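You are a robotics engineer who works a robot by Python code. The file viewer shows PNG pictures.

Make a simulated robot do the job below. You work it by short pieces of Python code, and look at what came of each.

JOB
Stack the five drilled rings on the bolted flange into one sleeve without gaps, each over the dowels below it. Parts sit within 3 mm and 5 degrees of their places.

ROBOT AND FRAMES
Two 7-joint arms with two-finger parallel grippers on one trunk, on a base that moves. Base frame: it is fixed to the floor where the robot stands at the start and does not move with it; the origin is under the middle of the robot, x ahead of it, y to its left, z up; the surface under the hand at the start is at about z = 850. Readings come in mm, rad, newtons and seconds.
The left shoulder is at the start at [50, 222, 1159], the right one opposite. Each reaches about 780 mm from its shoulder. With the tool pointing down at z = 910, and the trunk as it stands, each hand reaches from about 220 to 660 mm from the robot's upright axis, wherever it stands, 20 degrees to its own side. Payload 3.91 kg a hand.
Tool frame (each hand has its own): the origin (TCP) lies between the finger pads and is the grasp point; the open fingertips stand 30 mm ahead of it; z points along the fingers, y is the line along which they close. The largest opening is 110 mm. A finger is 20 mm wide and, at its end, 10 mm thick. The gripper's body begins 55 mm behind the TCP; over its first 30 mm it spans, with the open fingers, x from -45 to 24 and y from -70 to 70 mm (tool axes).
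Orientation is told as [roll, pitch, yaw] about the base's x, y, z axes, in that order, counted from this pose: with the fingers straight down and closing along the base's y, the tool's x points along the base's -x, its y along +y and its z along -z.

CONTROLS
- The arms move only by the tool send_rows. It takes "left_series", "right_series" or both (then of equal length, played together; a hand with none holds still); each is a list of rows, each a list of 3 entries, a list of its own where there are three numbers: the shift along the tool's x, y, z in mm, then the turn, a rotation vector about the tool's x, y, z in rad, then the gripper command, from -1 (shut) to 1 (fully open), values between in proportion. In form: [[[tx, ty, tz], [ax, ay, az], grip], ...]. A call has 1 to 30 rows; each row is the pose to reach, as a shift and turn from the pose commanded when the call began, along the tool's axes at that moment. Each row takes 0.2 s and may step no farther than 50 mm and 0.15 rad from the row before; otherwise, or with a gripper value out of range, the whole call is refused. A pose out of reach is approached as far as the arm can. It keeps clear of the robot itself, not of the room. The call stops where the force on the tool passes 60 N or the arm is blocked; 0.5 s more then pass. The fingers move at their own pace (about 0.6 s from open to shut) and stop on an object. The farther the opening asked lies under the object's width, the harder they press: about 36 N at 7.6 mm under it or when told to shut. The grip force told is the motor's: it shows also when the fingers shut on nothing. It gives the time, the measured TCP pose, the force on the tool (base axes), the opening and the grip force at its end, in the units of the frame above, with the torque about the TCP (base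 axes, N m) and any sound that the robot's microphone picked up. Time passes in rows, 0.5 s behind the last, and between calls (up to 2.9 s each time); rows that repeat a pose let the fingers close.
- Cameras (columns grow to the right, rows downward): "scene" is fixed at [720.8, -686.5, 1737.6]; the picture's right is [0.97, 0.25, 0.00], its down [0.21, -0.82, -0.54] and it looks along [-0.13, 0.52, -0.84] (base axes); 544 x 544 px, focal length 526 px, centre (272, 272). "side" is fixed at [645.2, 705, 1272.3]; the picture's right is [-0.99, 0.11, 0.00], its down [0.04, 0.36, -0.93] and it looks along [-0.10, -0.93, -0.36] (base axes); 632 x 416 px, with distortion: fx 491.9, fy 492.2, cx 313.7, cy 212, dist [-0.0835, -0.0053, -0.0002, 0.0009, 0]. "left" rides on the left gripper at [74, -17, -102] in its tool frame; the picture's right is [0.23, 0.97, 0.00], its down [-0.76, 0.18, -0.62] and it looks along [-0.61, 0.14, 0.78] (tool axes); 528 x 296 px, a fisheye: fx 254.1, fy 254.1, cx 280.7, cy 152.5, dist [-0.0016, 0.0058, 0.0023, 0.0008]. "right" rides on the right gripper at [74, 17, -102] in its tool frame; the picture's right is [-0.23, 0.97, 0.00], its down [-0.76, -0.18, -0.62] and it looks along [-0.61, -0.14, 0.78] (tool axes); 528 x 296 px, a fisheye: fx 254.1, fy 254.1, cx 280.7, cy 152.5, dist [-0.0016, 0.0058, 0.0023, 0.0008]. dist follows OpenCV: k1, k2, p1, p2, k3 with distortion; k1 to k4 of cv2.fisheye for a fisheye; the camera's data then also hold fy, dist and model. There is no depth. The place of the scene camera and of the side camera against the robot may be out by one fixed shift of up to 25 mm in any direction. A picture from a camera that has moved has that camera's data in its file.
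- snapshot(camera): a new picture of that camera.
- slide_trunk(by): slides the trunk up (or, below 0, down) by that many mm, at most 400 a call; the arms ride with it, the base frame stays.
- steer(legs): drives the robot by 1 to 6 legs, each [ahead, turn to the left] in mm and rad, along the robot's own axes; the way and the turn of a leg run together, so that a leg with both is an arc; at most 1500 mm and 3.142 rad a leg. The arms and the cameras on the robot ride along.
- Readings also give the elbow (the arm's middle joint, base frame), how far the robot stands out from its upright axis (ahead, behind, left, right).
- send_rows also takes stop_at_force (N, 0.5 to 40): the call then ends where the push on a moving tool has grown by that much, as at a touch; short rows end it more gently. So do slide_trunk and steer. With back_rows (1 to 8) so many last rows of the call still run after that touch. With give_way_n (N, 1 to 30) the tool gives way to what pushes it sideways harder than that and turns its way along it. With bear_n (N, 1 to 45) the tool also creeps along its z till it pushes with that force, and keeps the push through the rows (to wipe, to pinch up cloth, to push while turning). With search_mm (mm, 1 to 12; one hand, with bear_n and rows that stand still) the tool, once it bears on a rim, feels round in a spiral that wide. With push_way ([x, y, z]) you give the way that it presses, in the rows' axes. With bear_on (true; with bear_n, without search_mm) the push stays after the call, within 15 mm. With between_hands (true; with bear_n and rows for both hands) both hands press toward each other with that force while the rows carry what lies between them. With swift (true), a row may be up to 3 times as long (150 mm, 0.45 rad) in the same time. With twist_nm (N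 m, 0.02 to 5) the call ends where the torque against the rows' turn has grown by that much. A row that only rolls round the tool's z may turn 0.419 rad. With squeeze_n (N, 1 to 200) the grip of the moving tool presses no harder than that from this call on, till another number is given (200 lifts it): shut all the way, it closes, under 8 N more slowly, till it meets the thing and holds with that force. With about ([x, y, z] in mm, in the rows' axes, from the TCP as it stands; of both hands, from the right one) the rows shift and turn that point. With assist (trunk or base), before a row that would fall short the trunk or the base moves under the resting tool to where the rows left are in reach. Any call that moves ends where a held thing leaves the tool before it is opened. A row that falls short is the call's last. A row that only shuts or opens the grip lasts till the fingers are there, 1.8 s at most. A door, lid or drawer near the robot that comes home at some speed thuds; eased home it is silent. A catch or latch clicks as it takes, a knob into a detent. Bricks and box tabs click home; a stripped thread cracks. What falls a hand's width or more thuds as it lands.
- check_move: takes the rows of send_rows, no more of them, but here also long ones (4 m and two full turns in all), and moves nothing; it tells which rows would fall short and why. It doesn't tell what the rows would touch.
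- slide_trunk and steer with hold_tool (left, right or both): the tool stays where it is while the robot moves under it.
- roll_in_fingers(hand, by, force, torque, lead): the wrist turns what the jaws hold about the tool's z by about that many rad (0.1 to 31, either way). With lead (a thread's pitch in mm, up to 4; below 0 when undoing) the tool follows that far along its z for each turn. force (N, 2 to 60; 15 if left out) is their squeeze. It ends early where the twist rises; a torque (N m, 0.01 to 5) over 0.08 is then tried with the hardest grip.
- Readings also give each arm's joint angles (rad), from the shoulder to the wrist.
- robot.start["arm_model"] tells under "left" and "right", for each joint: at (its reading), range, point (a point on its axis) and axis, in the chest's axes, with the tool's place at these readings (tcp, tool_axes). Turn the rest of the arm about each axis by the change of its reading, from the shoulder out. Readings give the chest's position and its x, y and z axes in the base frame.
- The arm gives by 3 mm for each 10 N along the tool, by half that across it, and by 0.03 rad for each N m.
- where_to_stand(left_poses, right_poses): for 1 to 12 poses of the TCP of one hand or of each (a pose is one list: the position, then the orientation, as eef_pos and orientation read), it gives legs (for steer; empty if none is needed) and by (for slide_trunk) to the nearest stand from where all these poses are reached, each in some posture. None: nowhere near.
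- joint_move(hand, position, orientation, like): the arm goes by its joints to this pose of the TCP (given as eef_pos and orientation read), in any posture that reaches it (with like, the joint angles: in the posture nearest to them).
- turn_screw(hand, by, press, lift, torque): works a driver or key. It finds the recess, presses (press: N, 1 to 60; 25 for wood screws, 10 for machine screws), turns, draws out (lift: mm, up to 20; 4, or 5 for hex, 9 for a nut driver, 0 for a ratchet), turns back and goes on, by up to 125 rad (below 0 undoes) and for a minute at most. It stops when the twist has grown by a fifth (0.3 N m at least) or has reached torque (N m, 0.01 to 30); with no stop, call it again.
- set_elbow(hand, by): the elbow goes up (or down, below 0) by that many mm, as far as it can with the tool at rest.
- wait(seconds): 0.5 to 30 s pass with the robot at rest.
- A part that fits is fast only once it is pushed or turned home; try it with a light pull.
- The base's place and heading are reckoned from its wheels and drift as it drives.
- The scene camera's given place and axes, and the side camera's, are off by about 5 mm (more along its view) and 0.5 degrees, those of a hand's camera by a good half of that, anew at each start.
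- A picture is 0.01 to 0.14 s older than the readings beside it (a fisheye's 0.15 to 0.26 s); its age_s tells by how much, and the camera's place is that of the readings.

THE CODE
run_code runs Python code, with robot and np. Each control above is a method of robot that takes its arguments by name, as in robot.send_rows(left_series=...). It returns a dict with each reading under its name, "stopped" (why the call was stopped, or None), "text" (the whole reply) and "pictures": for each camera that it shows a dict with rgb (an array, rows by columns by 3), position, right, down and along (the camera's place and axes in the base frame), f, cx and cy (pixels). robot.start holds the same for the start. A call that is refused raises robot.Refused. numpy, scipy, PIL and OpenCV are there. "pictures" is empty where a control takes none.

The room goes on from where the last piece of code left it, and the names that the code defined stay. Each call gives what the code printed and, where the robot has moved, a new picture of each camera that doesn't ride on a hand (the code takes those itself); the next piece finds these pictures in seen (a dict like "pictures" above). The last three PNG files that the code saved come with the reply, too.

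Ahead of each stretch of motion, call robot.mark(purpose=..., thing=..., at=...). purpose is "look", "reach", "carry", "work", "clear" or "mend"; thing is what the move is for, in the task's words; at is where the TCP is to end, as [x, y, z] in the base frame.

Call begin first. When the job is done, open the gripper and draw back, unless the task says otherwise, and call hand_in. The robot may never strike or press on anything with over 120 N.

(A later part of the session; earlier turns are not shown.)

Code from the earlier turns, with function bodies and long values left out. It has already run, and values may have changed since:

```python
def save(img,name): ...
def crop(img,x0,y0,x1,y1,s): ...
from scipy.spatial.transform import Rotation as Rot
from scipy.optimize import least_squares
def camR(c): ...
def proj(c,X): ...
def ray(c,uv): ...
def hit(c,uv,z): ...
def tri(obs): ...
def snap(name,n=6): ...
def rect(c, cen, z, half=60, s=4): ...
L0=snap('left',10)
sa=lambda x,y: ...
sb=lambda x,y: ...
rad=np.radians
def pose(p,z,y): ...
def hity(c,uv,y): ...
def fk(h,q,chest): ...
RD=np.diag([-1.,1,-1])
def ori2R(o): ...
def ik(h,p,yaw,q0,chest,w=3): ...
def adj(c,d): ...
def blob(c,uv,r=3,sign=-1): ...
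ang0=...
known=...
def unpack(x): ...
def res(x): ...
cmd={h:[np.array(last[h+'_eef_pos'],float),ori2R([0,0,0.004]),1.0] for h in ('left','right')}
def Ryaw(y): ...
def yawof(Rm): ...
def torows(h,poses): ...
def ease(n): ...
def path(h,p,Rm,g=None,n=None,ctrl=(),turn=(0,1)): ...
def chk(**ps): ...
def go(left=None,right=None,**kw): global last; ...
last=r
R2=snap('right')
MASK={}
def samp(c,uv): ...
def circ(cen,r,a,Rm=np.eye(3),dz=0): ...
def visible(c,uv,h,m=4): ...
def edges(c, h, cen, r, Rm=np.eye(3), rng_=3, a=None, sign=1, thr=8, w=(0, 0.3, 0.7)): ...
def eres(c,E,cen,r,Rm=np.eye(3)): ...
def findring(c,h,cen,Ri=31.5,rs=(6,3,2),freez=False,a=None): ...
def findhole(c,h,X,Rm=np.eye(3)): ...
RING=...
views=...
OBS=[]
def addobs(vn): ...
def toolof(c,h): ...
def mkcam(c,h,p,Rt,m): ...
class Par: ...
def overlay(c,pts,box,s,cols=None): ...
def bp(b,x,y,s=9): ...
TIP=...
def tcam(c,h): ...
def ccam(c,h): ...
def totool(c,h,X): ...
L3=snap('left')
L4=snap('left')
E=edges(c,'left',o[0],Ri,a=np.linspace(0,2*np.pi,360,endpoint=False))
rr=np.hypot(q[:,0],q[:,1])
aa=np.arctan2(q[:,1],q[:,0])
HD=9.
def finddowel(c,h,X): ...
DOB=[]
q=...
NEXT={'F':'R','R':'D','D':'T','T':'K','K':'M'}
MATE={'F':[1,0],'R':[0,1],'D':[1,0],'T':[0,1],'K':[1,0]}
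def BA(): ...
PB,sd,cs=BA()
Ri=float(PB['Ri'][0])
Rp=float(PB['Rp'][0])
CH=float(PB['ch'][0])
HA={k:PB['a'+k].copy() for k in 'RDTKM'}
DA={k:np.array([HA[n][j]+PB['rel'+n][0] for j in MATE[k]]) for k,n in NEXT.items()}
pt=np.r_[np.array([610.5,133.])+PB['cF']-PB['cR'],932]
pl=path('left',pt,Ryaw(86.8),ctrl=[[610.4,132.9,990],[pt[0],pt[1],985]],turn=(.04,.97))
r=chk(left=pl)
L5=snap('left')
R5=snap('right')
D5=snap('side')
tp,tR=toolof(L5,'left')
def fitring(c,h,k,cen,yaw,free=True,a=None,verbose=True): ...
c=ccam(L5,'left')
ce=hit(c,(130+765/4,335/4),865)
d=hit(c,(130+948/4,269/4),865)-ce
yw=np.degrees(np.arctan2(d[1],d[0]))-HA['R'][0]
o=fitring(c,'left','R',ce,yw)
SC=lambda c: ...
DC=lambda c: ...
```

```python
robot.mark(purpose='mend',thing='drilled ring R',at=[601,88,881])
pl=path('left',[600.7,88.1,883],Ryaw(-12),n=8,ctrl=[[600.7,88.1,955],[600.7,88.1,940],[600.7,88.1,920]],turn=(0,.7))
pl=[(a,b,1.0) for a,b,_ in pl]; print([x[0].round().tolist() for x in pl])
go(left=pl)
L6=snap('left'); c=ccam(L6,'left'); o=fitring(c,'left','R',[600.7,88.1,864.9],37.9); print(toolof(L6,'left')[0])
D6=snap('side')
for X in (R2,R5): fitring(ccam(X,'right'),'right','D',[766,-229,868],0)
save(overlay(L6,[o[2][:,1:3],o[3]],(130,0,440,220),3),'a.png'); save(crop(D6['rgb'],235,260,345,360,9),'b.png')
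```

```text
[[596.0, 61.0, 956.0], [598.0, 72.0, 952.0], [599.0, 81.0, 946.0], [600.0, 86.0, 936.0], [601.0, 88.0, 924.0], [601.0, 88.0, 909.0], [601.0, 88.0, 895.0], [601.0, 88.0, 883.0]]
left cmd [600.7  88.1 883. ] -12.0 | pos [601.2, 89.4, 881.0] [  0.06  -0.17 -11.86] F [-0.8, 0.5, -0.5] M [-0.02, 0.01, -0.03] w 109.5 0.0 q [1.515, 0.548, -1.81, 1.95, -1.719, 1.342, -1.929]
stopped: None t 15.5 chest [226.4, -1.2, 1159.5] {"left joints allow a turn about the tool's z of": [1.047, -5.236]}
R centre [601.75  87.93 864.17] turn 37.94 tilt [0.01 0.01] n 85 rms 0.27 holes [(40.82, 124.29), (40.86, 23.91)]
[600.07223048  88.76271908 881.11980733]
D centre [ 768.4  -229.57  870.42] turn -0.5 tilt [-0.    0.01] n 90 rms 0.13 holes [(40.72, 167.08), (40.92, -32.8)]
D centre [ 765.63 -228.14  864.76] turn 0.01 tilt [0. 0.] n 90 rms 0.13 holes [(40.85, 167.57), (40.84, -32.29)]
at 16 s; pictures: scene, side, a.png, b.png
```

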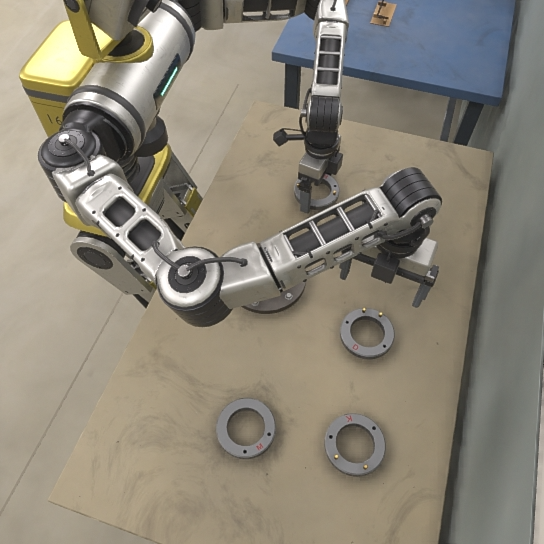

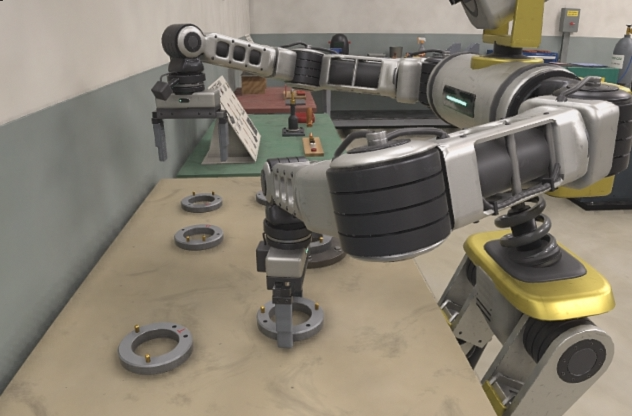

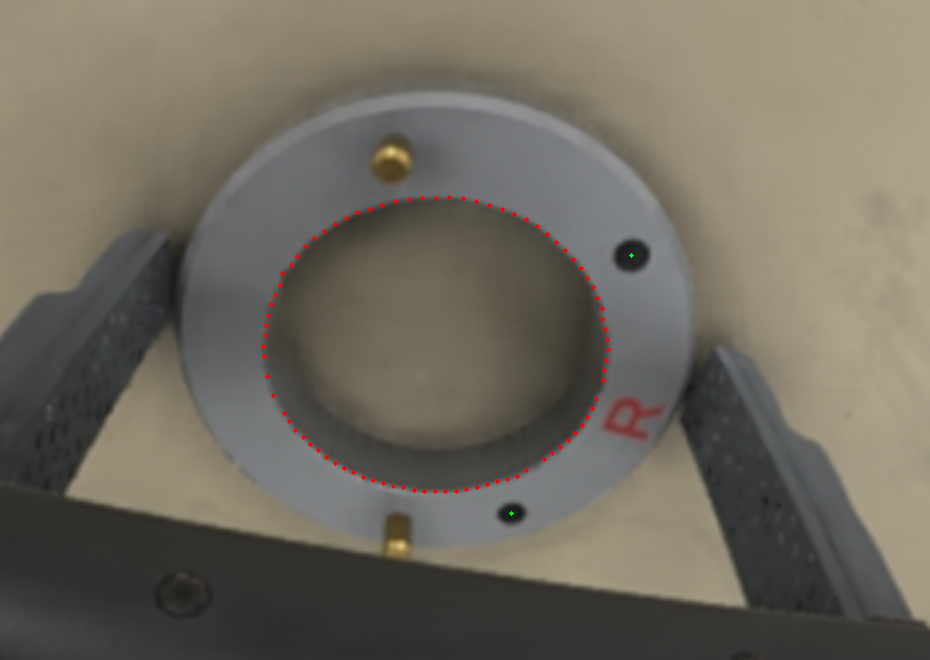

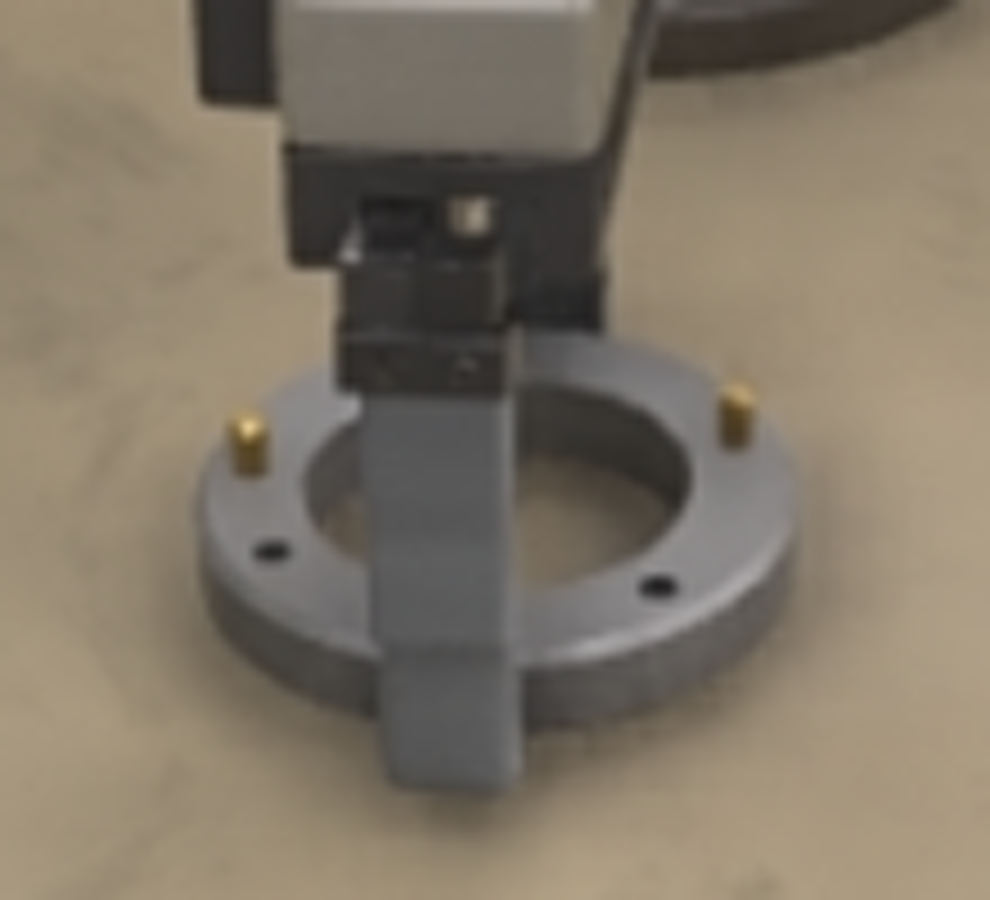

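```python
pg=np.array([601.6,88.0,880.5]); Rg=Ryaw(-12)
go(left=[(pg,Rg,1.0),(pg,Rg,0.95),(pg,Rg,-1.0)])
L7=snap('left',3); o=fitring(ccam(L7,'left'),'left','R',pg-[0,0,16.5],37.9,free='tilt'); print('in hand',o[0]-cmd['left'][0])
go(left=path('left',pg+[0,0,12],Rg,n=3))
for i in range(3):
    rr=robot.snapshot(camera='left'); L8=snap('left',3); o=fitring(ccam(L8,'left'),'left','R',cmd['left'][0]-[0,0,16.5],37.9,free='tilt'); print(rr.get('clock'),'in hand',o[0]-cmd['left'][0])
D8=snap('side')
save(overlay(L8,[o[2][:,1:3],o[3]],(130,0,440,220),3),'a.png'); save(crop(D8['rgb'],235,260,345,360,9),'b.png')
```

```text
left cmd [601.6  88.  880.5] -12.0 | pos [601.3, 87.7, 879.9] [ -0.11  -0.06 -11.97] F [-0.8, 0.7, 0.4] M [-0.03, -0.01, 0.02] w 99.4 36.4 q [1.51, 0.548, -1.81, 1.946, -1.723, 1.337, -1.934]
stopped: None t 16.8 chest [226.4, -1.2, 1159.5] {'left_mean force': [0.04, -0.08, 0.83], 'right_mean force': [-0.12, 0.06, -0.16], "left joints allow a turn about the tool's z of": [1.047, -5.236]}
R centre [602.    88.78 865.43] turn 37.99 tilt [0.17 0.23] n 81 rms 0.27 holes [(40.81, 124.2), (40.76, 24.0)]
in hand [  0.3995231    0.78372932 -15.0704778 ]
left cmd [601.6  88.  892.5] -12.0 | pos [603.3, 87.8, 890.6] [ -0.11   0.   -11.97] F [0.0, -0.3, -5.4] M [0.0, -0.02, 0.0] w 99.4 36.3 q [1.531, 0.553, -1.794, 1.953, -1.696, 1.356, -1.937]
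stopped: None t 17.9 chest [226.6, -1.1, 1159.5] {"left joints allow a turn about the tool's z of": [1.047, -5.061]}
R centre [602.    88.74 877.53] turn 38.06 tilt [0.16 0.42] n 74 rms 0.28 holes [(40.85, 124.23), (40.67, 24.05)]
None in hand [  0.40127631   0.74289177 -14.97077678]
R centre [602.04  88.7  877.44] turn 38.06 tilt [0.25 0.33] n 73 rms 0.27 holes [(40.9, 124.18), (40.74, 24.09)]
None in hand [  0.43867484   0.70100562 -15.05907688]
R centre [602.09  88.72 877.36] turn 38.02 tilt [0.16 0.25] n 71 rms 0.25 holes [(40.91, 124.19), (40.76, 24.06)]
None in hand [  0.48998397   0.72416648 -15.14479347]
at 18 s; pictures: scene, side, a.png, b.png
```

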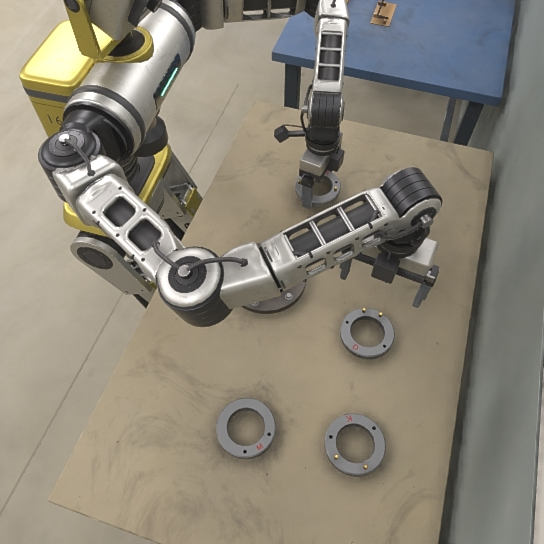

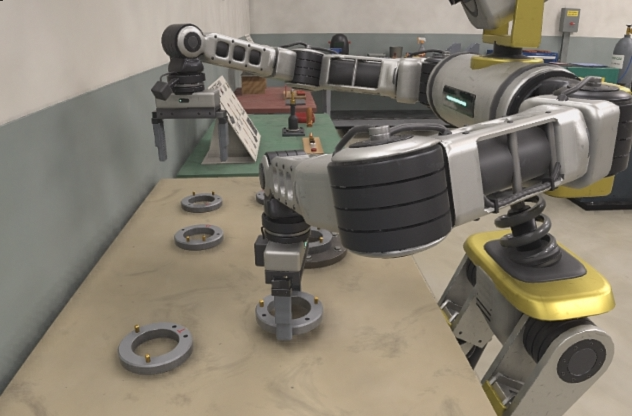

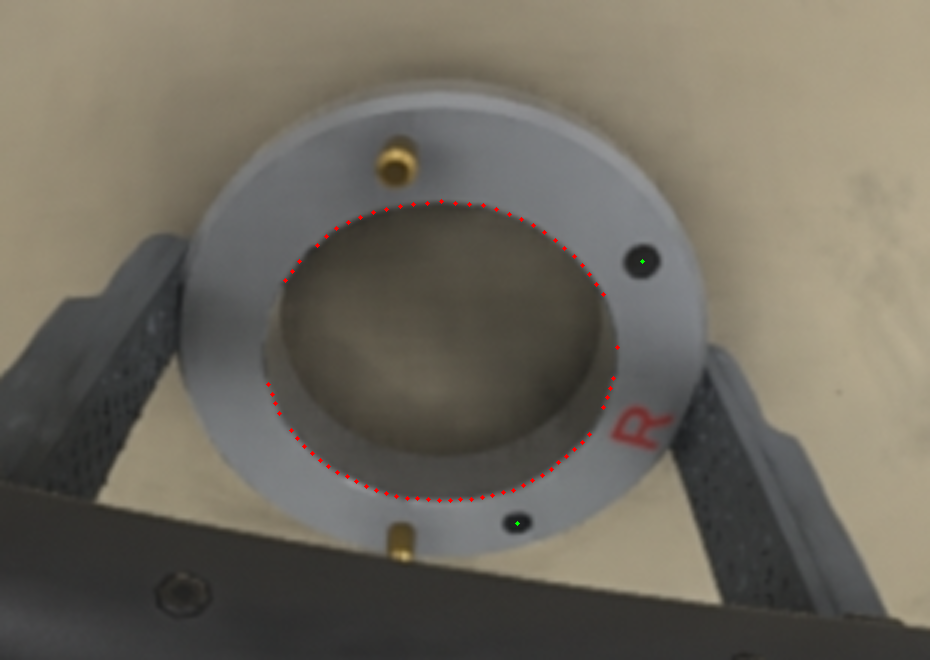

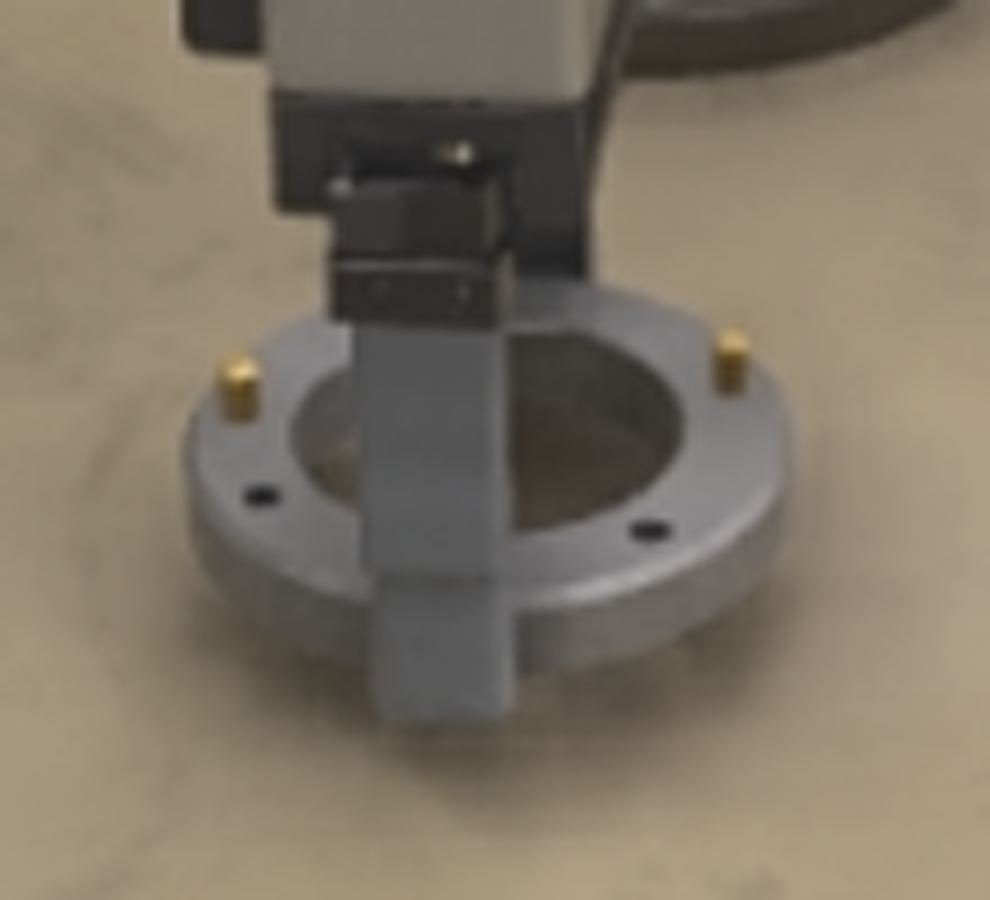

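```python
L8=snap('left',6); o=fitring(ccam(L8,'left'),'left','R',cmd['left'][0]-[0,0,15],38,free='tilt'); print('in hand',o[0]-cmd['left'][0])
assert abs(o[0][2]-cmd['left'][0][2]+15)<.7
def go(left=None,right=None,**kw):
    global last
    ps={h:v for h,v in (('left',left),('right',right)) if v}
    r=robot.send_rows(**{h+'_series':torows(h,v) for h,v in ps.items()},**kw); last=r
    for h,v in ps.items():
        cmd[h]=list(v[-1])
        if r['stopped']: cmd[h]=[np.array(r[h+'_eef_pos'],float),ori2R(r[h+'_orientation']),v[-1][2]]
        print(h,'cmd',cmd[h][0].round(1),round(yawof(cmd[h][1]),2),'| pos',r[h+'_eef_pos'],np.degrees(r[h+'_orientation']).round(2),'F',r[h+'_wrist_force'],'M',r[h+'_moment'],'w',r[h+'_gripper_width'],r[h+'_gripper_force'],'q',r[h+'_joint angles'])
    print('stopped:',r['stopped'],'t',r['clock'],'chest',r['chest position'],{k:v for k,v in r.items() if k not in robot.start})
    return r
pt=np.array([553.3,-157.8,933.])
pl=path('left',pt,Ryaw(90.4),n=20,ctrl=[[597,65,935],[556,-140,950]]); print([x[0].round().tolist() for x in pl])
robot.mark(purpose='carry',thing='drilled ring R',at=[553,-158,910])
go(left=pl)
L9=snap('left'); R9=snap('right'); D9=snap('side')
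print(toolof(L9,'left')[0])
save(crop(L9['rgb'],130,0,440,220,4),'a.png'); save(np.hstack([crop(R9['rgb'],50,0,200,150,5),crop(D9['rgb'],255,155,355,280,6)]),'b.png')
```

```text
R centre [602.05  88.72 877.42] turn 38.04 tilt [0.19 0.31] n 72 rms 0.26 holes [(40.89, 124.2), (40.73, 24.07)]
in hand [  0.45223731   0.72222054 -15.07709945]
[[601.0, 86.0, 896.0], [600.0, 81.0, 900.0], [599.0, 75.0, 905.0], [597.0, 66.0, 910.0], [595.0, 55.0, 915.0], [592.0, 40.0, 920.0], [589.0, 23.0, 924.0], [585.0, 4.0, 929.0], [581.0, -16.0, 932.0], [577.0, -37.0, 935.0], [573.0, -58.0, 937.0], [569.0, -78.0, 939.0], [565.0, -97.0, 940.0], [562.0, -113.0, 940.0], [559.0, -127.0, 939.0], [557.0, -138.0, 939.0], [555.0, -146.0, 937.0], [554.0, -152.0, 936.0], [554.0, -156.0, 934.0], [553.0, -158.0, 933.0]]
left cmd [ 553.3 -157.8  933. ] 90.4 | pos [554.8, -156.4, 932.5] [-0.06  0.06 90.47] F [0.3, -0.5, -5.6] M [-0.03, -0.01, 0.03] w 99.4 35.7 q [1.555, -0.251, -1.674, 1.415, -1.573, 1.47, 0.101]
stopped: None t 22.2 chest [226.7, -0.1, 1157.9] {"left joints allow a turn about the tool's z of": [2.967, -2.793]}
[ 553.82463291 -156.90876674  933.7740026 ]
at 22 s; pictures: scene, side, a.png, b.png
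```

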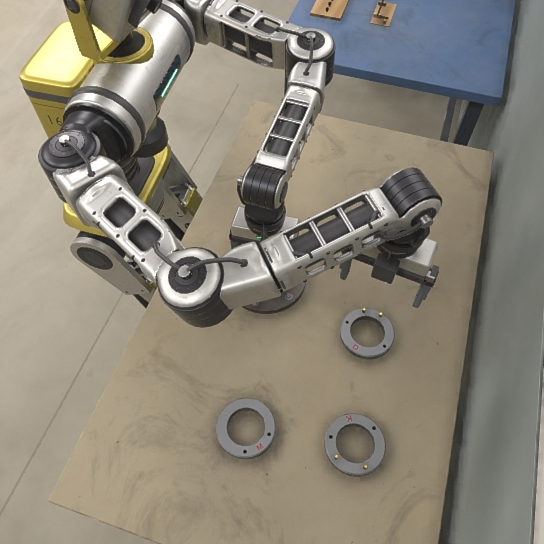

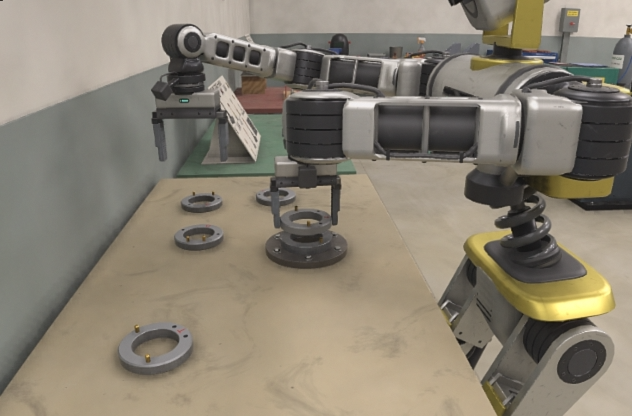

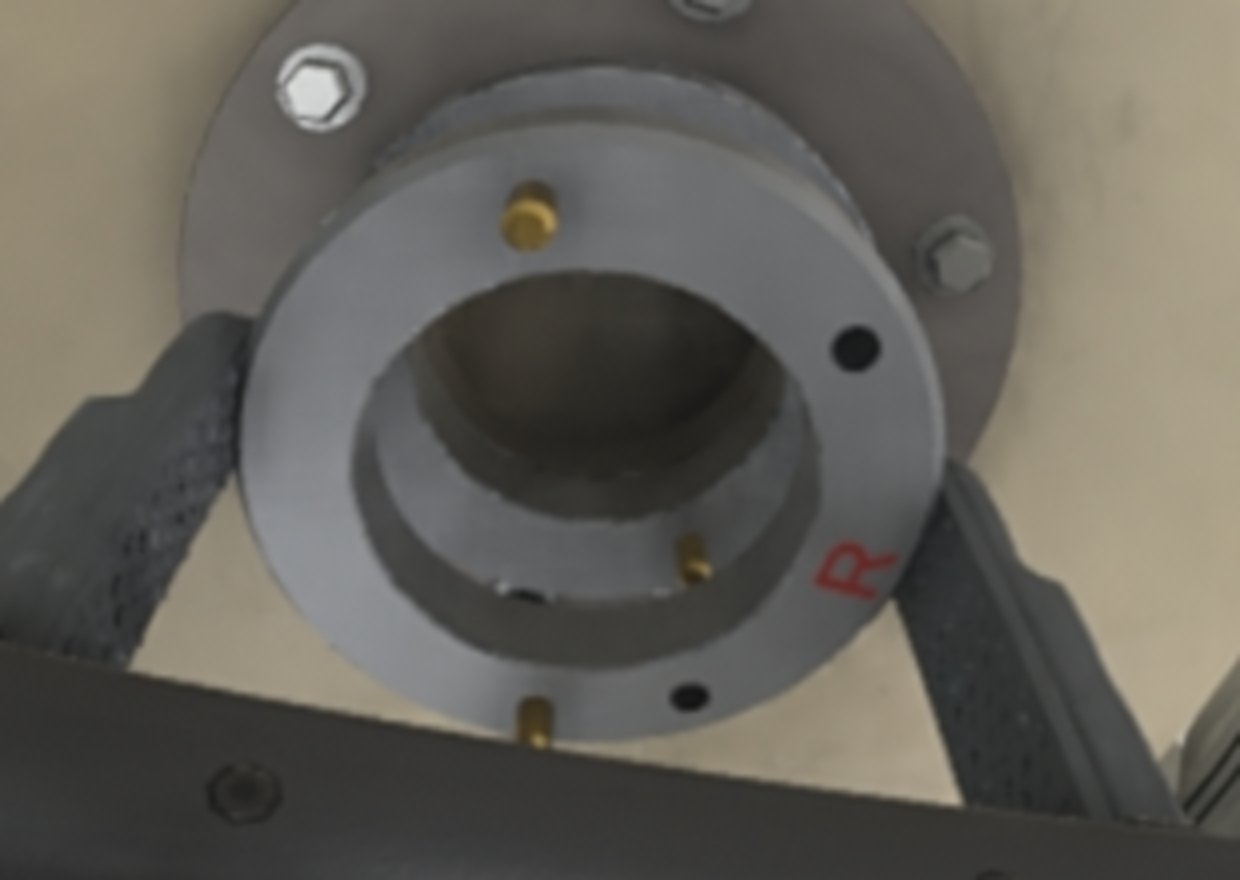

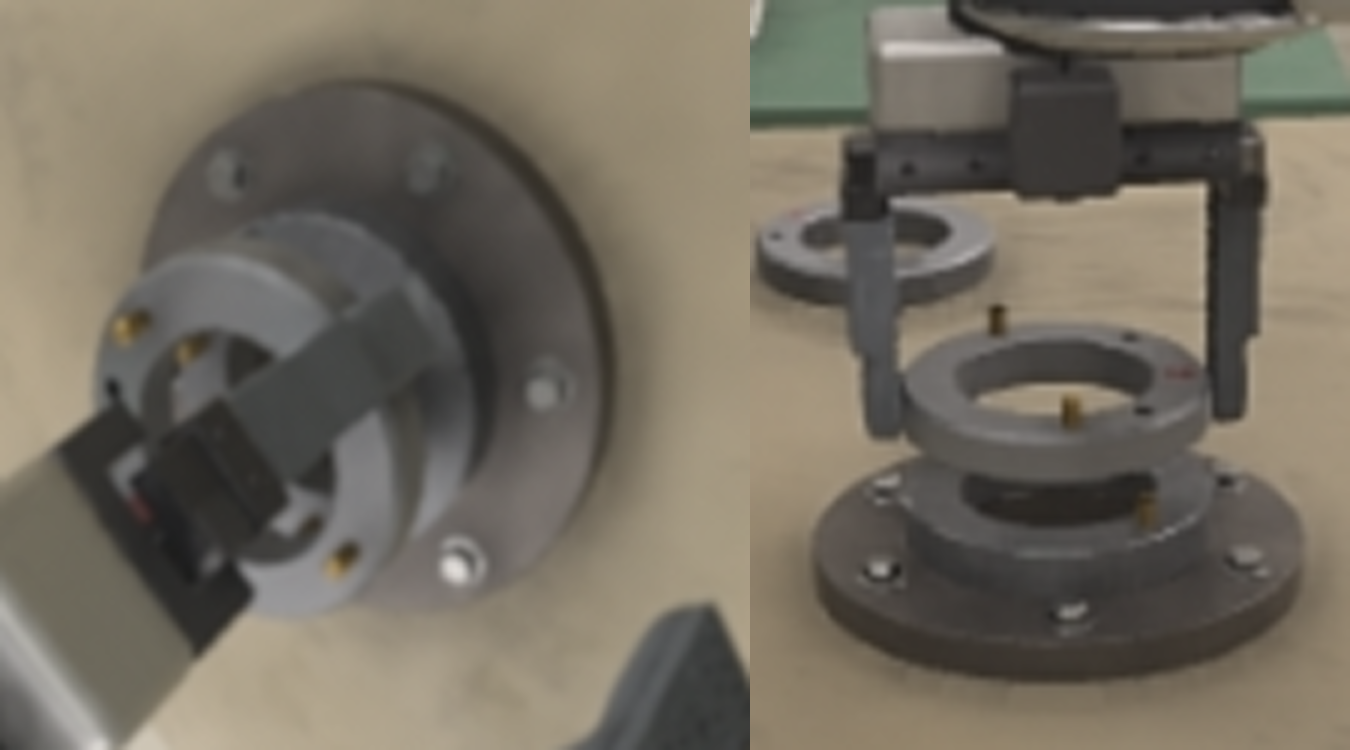

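```python
TH=15.7; RO=49.8
def hidden(c,X,held,m=1.5):
    # is X hidden by the held ring (top centre 'held')?
    d=X-c['position']; rs=[]
    for dz in (0,-TH/2,-TH):
        q=c['position']+d*((held[2]+dz-c['position'][2])/d[...,2])[...,None]-held; rs.append(np.hypot(q[...,0],q[...,1]))
    rs=np.array(rs); return ~((rs.max(0)<Ri-m)|(rs.min(0)>RO+m))
A360=np.linspace(0,2*np.pi,180,endpoint=False)
c=ccam(L9,'left'); H=fitring(c,'left','R',cmd['left'][0]-[0,0,15],140.4,free='tilt')
cen=np.array([552.5,-157.5,879.]); 
for rg in (5,2.5,2):
    a=A360[~hidden(c,circ(cen,Ri,A360),H[0])]; E1=edges(c,'left',cen-[0,0,CH],Ri,a=a,rng_=rg,thr=4)
    a=A360[~hidden(c,circ(cen,RO,A360),H[0],2.5)]; a=a[np.sin(a)<0]; E2=edges(c,'left',cen-[0,0,1.2],RO,a=a,rng_=rg,thr=3,sign=-1)
    a=A360[~hidden(c,circ(cen-[0,0,16],80,A360),H[0],3)]; E3=edges(c,'left',cen-[0,0,16],80,a=a,rng_=6,thr=4,w=(.5,.5,0))
    s=least_squares(lambda x:np.r_[eres(c,E1,x-[0,0,CH],Ri)-PB['bleft'],eres(c,E2,x-[0,0,1.2],RO)+PB['bleft']],cen,loss='cauchy',f_scale=.4); cen=s.x; print(cen.round(2),len(E1),len(E2),np.std(s.fun))
s=least_squares(lambda x:eres(c,E1,x-[0,0,CH],Ri)-PB['bleft'],cen,loss='cauchy',f_scale=.4); print('bore only',s.x)
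s=least_squares(lambda x:eres(c,E3,np.r_[x[:2],cen[2]-16],x[2]),np.r_[cen[:2],80],loss='cauchy',f_scale=.4); print('plate',s.x,np.std(s.fun))
d=finddowel(c,'left',circ(cen,Rp,rad(DA['F'][0]))[0]); q=hit(c,d[0],cen[2]+5)-cen; print('dowel',np.hypot(*q[:2]),np.degrees(np.arctan2(q[1],q[0])))
def dowelpts(c,cen,angs,rd=2.7,hd=9):
    return np.concatenate([proj(c,circ(X,rd,A360[::15],dz=dz)) for X in circ(cen,Rp,rad(angs)) for dz in (0,hd)])
save(overlay(L9,[np.r_[E1,E2,E3][:,1:3],dowelpts(c,cen,DA['F']),dowelpts(c,H[0],DA['R']+H[1])],(165,0,395,200),6),'a.png')
# other cameras
cD=DC(D9); f0=fitring(cs['D0'],'D','F',np.r_[PB['cF'],PB['zF']],0,free=False)
for gap in (36,38,40): 
    o=findring(cD,'D',np.r_[PB['cF'],PB['zF']+gap-CH],Ri,rs=(2.5,1.5),a=A360[np.sin(A360)<.2]); print(gap,(o[0]-f0[0]).round(2),o[1])
cR=cs['R2']; cR9=dict(cR); cR9.update(fl=R9['fl'],rgb=R9['rgb']); cF=np.r_[PB['cF'],PB['zF']]; Hb=cF+H[0]-cen; print('held-target',H[0]-cen)
def ringpts(c,cen,k,yaw): return [np.r_[proj(c,circ(cen,Ri,A360[::4],dz=-CH)),proj(c,circ(cen,RO,A360[::4],dz=-1.2))],np.r_[proj(c,circ(cen,Rp,rad(np.r_[HA.get(k,[]),DA.get(k,[])]+yaw))),proj(c,circ(cen,Rp,rad(np.r_[DA.get(k,[])]+yaw),dz=9))]]
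save(np.hstack([overlay(R9,ringpts(cR9,Hb,'R',H[1])+ringpts(cR9,cF,'F',0),(60,35,160,135),8),overlay(D9,ringpts(cD,Hb,'R',H[1])+ringpts(cD,cF,'F',0),(270,190,345,270),10)]),'b.png')
```

```text
R centre [ 552.53 -157.29  917.95] turn 140.41 tilt [-0.02 -0.35] n 77 rms 0.3 holes [(41.08, -133.26), (40.6, 126.68)]
[ 551.2  -159.01  878.72] 90 28 0.7700981096684264
[ 551.19 -159.09  878.87] 88 41 0.4869440118917543
[ 551.18 -159.08  878.86] 87 40 0.43292341693539027
bore only [ 551.28902584 -159.37216572  879.2489336 ]
plate [ 551.63352866 -159.4437631    79.39202671] 0.360710128378603
dowel 40.57015062415131 127.96933896718119
F centre [ 553.54 -158.21  880.62] turn -0.0 tilt [0.04 0.01] n 83 rms 0.12 holes []
36 [ 0.15 -6.09 35.21] 31.881711967806588
38 [ 0.63 -1.16 37.21] 31.704199529114497
40 [ 1.11  3.74 39.21] 31.511000652315865
held-target [ 1.3480767   1.79347884 39.08873142]
at 22 s; pictures: a.png, b.png
```

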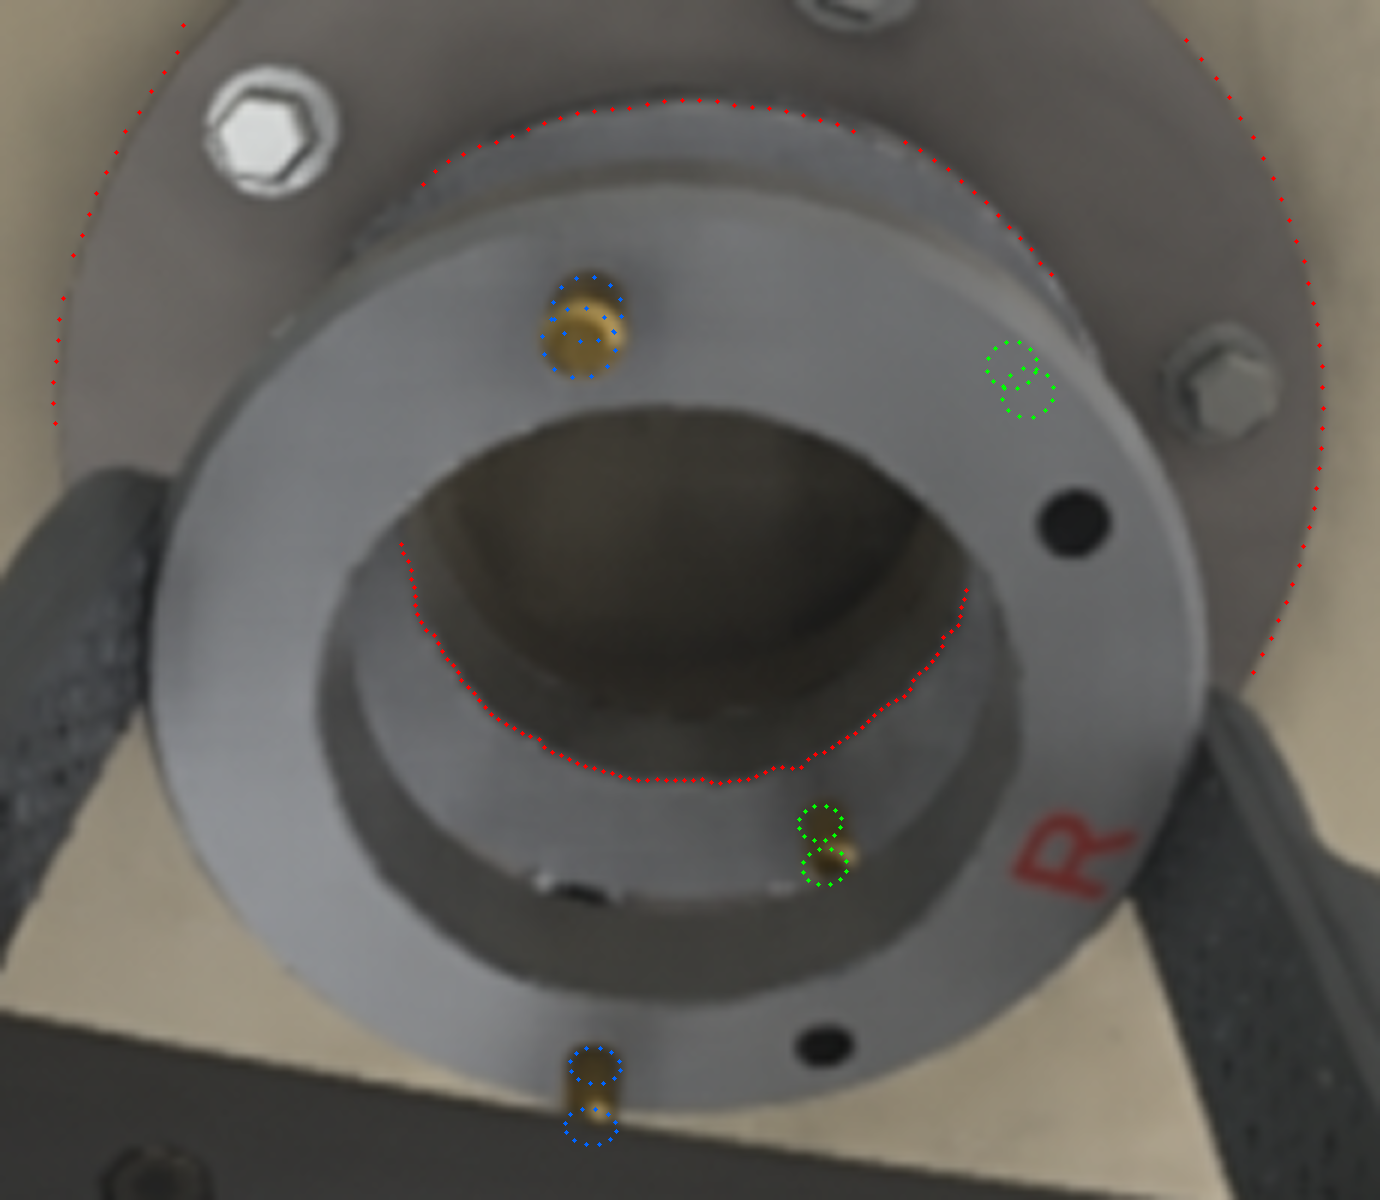

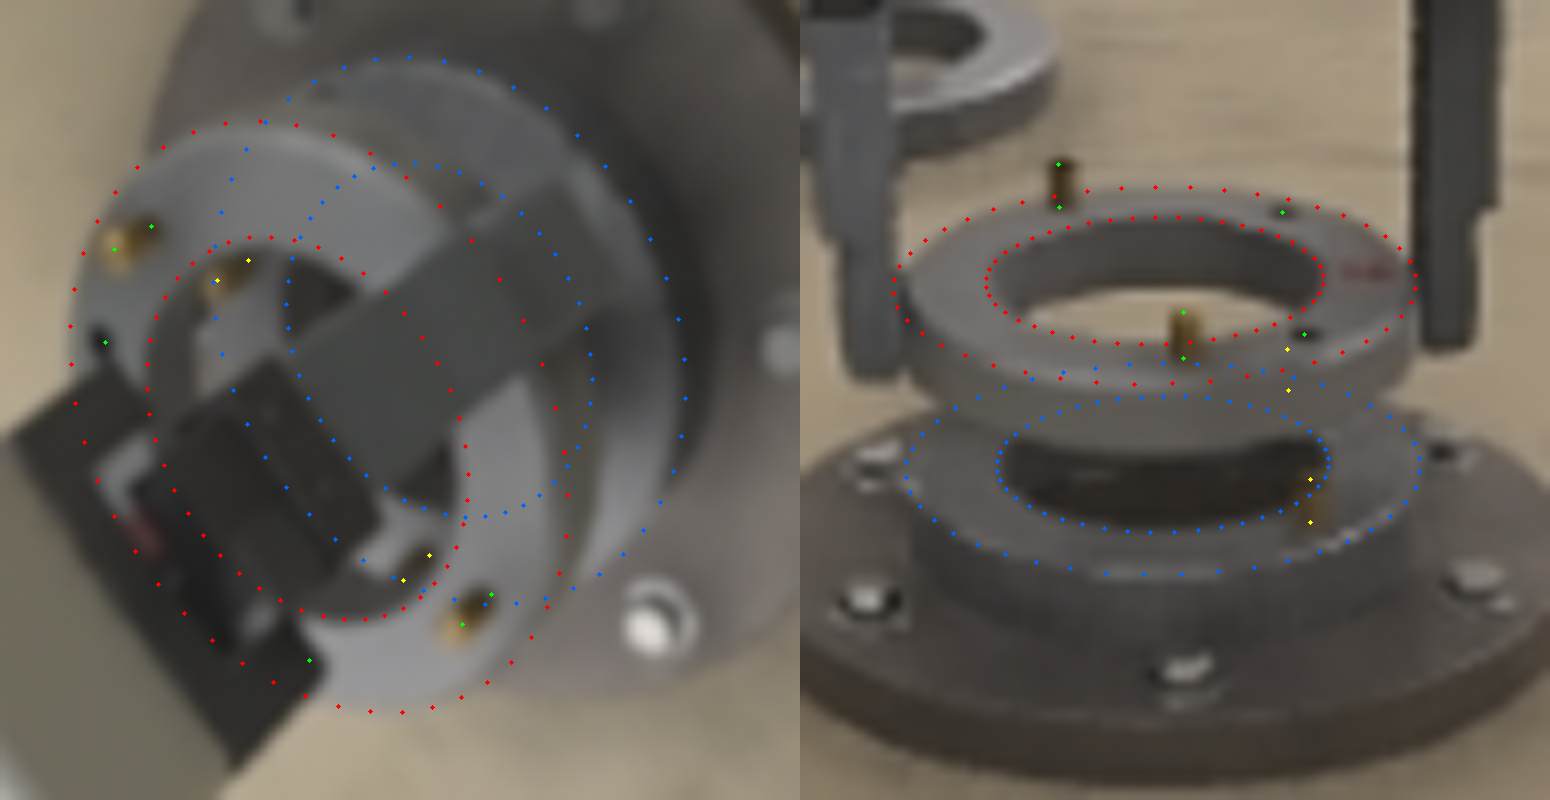

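```python
def rel(h,k,tk,gap,turn,tturn,show=True,n=6):
    X=snap(h,n); c=ccam(X,h); H=fitring(c,h,k,cmd[h][0]-[0,0,INH],turn,free='tilt')
    cen=H[0]-[0,0,gap]; az=np.arctan2(*(c['position']-cen)[1::-1])
    for rg in (5,2.5,2):
        a=A360[~hidden(c,circ(cen,Ri,A360),H[0],1.8)]; E1=edges(c,h,cen-[0,0,CH],Ri,a=a,rng_=rg,thr=3)
        s=least_squares(lambda x:np.r_[eres(c,E1,x-[0,0,CH],Ri)-PB['b'+h],(x[2]-H[0][2]+gap)*.15],cen,loss='cauchy',f_scale=.4); cen=s.x
    print('held-target',(H[0]-cen).round(2),len(E1),np.std(s.fun).round(2),'per mm of gap',((c['position']-cen)[:2]/(c['position']-cen)[2]*1.35).round(2))
    for a in DA[tk]+tturn:
        Xd=circ(cen,Rp,rad(a))[0]
        if not hidden(c,Xd+[0,0,3],H[0],0):
            d=finddowel(c,h,Xd)
            if d: q=hit(c,d[0],cen[2]+4.5)-cen; print('dowel',round(a,1),np.hypot(*q[:2]).round(2),np.degrees(np.arctan2(q[1],q[0])).round(2))
    box=(165,0,395,200) if h=='left' else (170,0,400,200)
    if show: save(overlay(X,[E1[::2,1:3],dowelpts(c,cen,DA[tk]+tturn,hd=8),dowelpts(c,H[0],DA[k]+H[1],hd=8) if k in DA else H[3]],box,6),'a.png')
    return X,H,cen
INH=15
go(left=path('left',cmd['left'][0]+[-1.2,-1.9,-11.5],Ryaw(90.9),n=3))
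L10,H,cen=rel('left','R','F',27.2,140.9,.5)
D10=snap('side'); R10=snap('right'); cD=DC(D10)
for gap in (26,28): 
    o=findring(cD,'D',np.r_[PB['cF'],PB['zF']+gap-CH],Ri,rs=(2.5,1.5),a=A360[np.sin(A360)<.2]); print(gap,(o[0]-f0[0]).round(2),o[1])
Hb=cF+H[0]-cen
save(np.hstack([overlay(R10,ringpts(cR9,Hb,'R',H[1])+ringpts(cR9,cF,'F',0),(60,35,160,135),8),overlay(D10,ringpts(cD,Hb,'R',H[1])[1:]+ringpts(cD,cF,'F',0)[1:],(270,190,345,270),10)]),'b.png')
```

```text
left cmd [ 552.1 -159.7  921.5] 90.9 | pos [553.2, -159.7, 920.6] [ 0.    0.   90.99] F [-0.8, 0.6, -4.8] M [0.01, 0.0, 0.0] w 99.4 35.8 q [1.534, -0.264, -1.696, 1.398, -1.587, 1.452, 0.106]
stopped: None t 23.0 chest [226.7, -0.1, 1157.9] {"left joints allow a turn about the tool's z of": [2.967, -3.142]}
R centre [ 551.22 -159.17  906.3 ] turn 140.9 tilt [-0.06 -0.21] n 74 rms 0.3 holes [(41.03, -132.75), (40.61, 126.99)]
held-target [ 0.03 -2.8  32.21] 72 0.46 per mm of gap [ 0.14 -0.68]
26 [-0.43 -2.55 25.21] 31.764973687971512
28 [ 0.04  2.23 27.21] 31.59270437817556
at 23 s; pictures: scene, side, a.png, b.png
```

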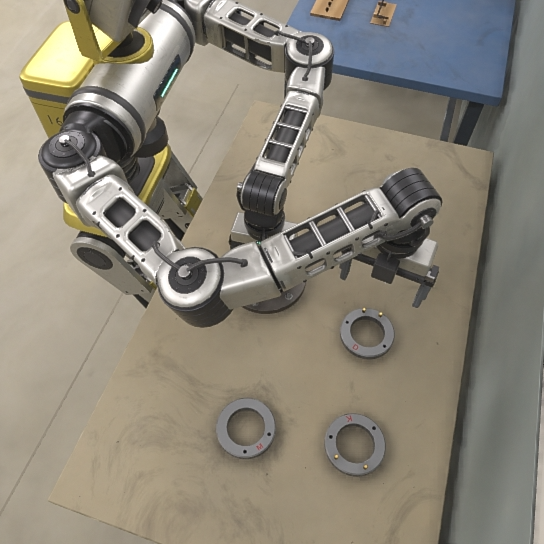

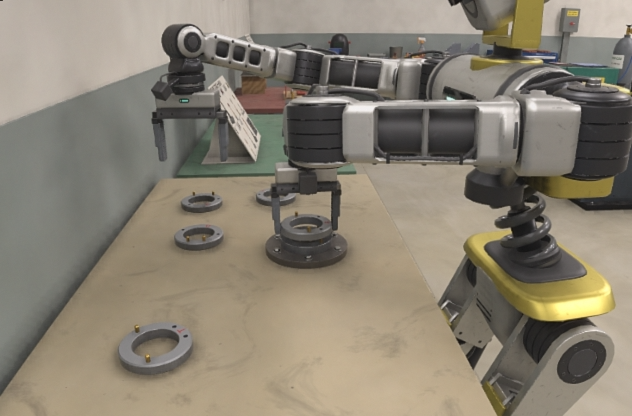

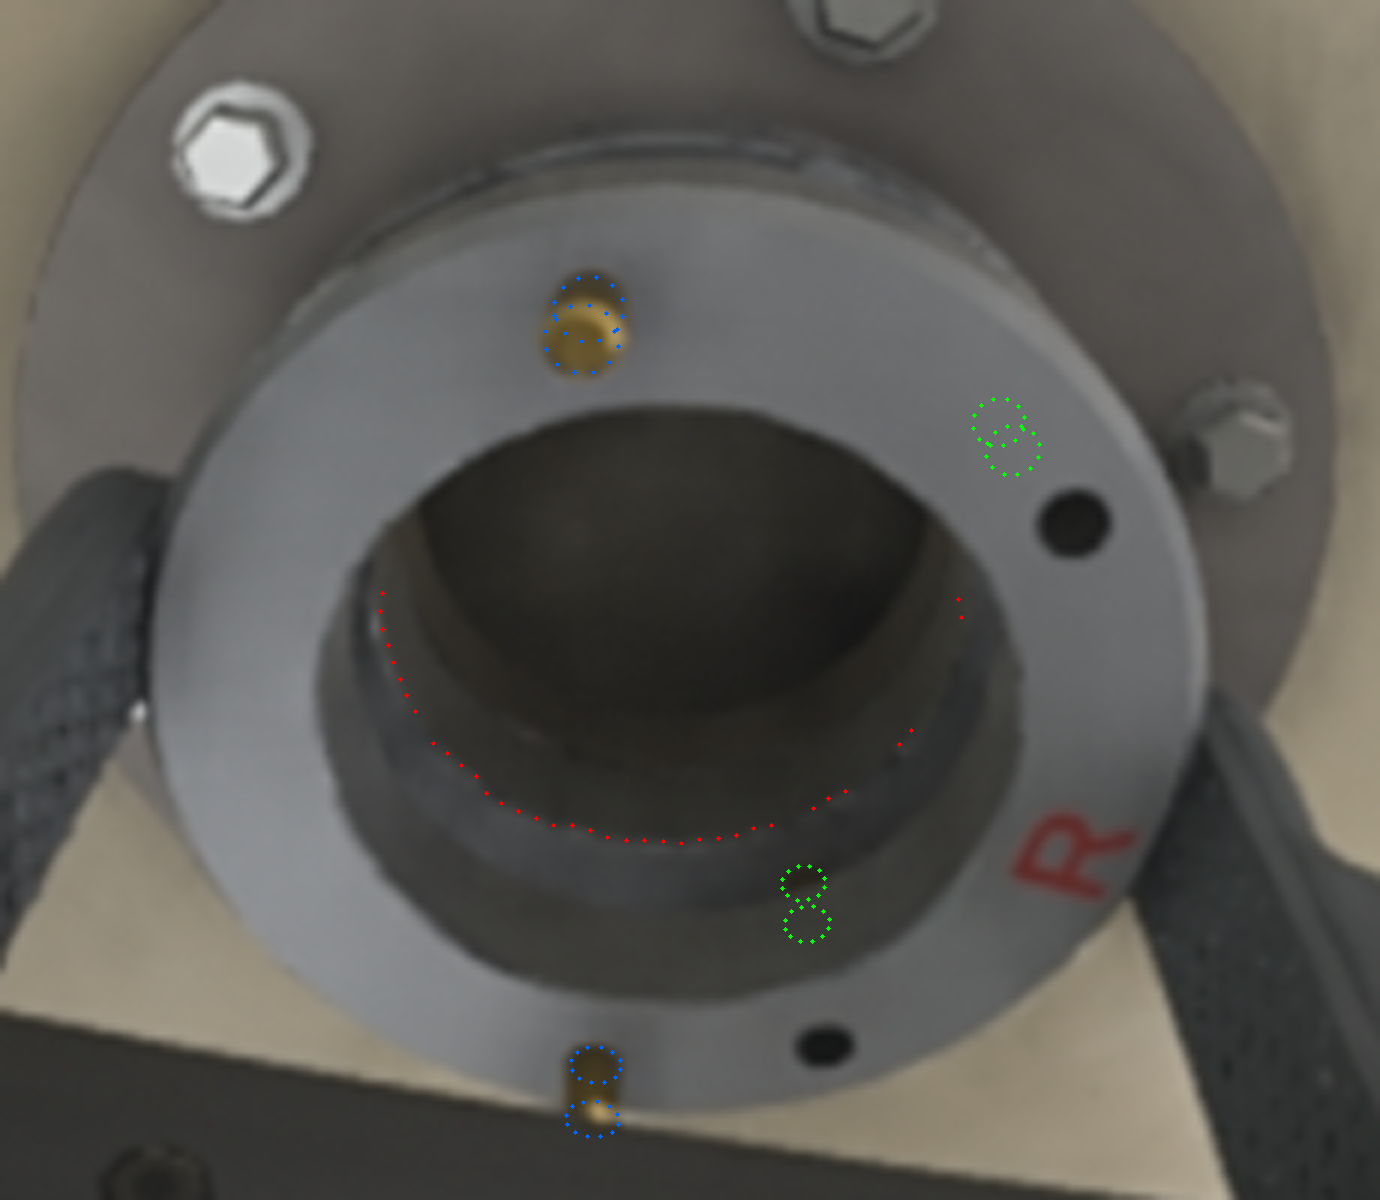

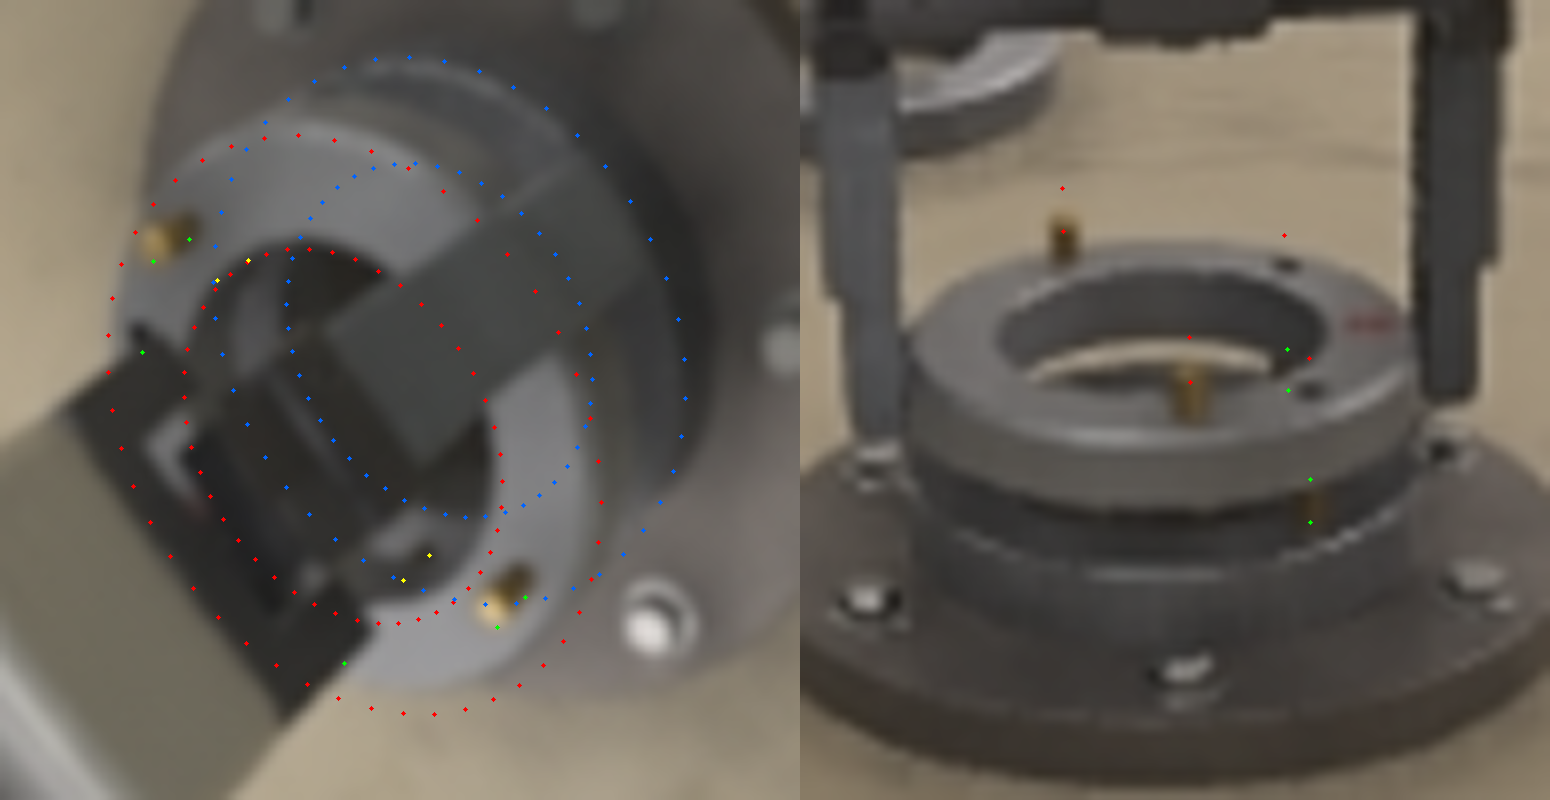

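```python
def plate(c,h,held,cen,R=79.4,fix=None):
    cen=np.array(cen,float)
    for rg in (5,2.5):
        a=A360[~hidden(c,circ(cen-[0,0,16],R,A360),held,3)]; E3=edges(c,h,cen-[0,0,16],R,a=a,rng_=rg,thr=4,w=(.5,.5,0))
        s=least_squares(lambda x:np.r_[eres(c,E3,x-[0,0,16],R),0 if fix is None else (x[2]-fix)*10],cen,loss='cauchy',f_scale=.4); cen=s.x
    return cen
c=ccam(L10,'left')
print('plate',H[0]-plate(c,'left',H[0],H[0]-[0,0,27]),' before',np.array([552.53,-157.29,917.95])-[551.63,-159.44,878.86])
for gap in (26.5,27.5):
    ce=H[0]-[0,0,gap]; a=A360[~hidden(c,circ(ce,Ri,A360),H[0],1.5)]; E1=edges(c,'left',ce-[0,0,CH],Ri,a=a,rng_=2.5,thr=1.2,w=(-1,0,1))
    s=least_squares(lambda x:eres(c,E1,np.r_[x,ce[2]-CH],Ri)-PB['bleft'],ce[:2],loss='cauchy',f_scale=.4)
    o=findring(dict(cR9,fl=R10['fl']),'right',cF+[0,0,gap-CH],Ri,rs=(1.5,1.2)); o0=findring(dict(cR9,fl=R5['fl']),'right',cF+[0,0,-CH],Ri,rs=(1.5,1.2))
    print(gap,'bore chroma',H[0][:2]-s.x,len(E1),'plate',H[0]-plate(c,'left',H[0],ce,fix=ce[2]),'right cam',o[0]-o0[0],o[1],o0[1])
```

```text
plate [-0.69907392  0.18533469 28.39358987]  before [ 0.9   2.15 39.09]
26.5 bore chroma [-0.78582411  1.43902732] 79 plate [-0.69882891  0.17807753 28.37394144] right cam [-3.82102525 -0.6233764  26.5       ] 31.900495983153984 31.402272239886184
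27.5 bore chroma [-0.54903803  0.74388477] 86 plate [-0.70007616  0.16898664 28.3481415 ] right cam [-2.81890106 -0.62887213 27.5       ] 31.767005577841854 31.402272239886184
at 23 s; pictures: none, as the robot has not moved
```

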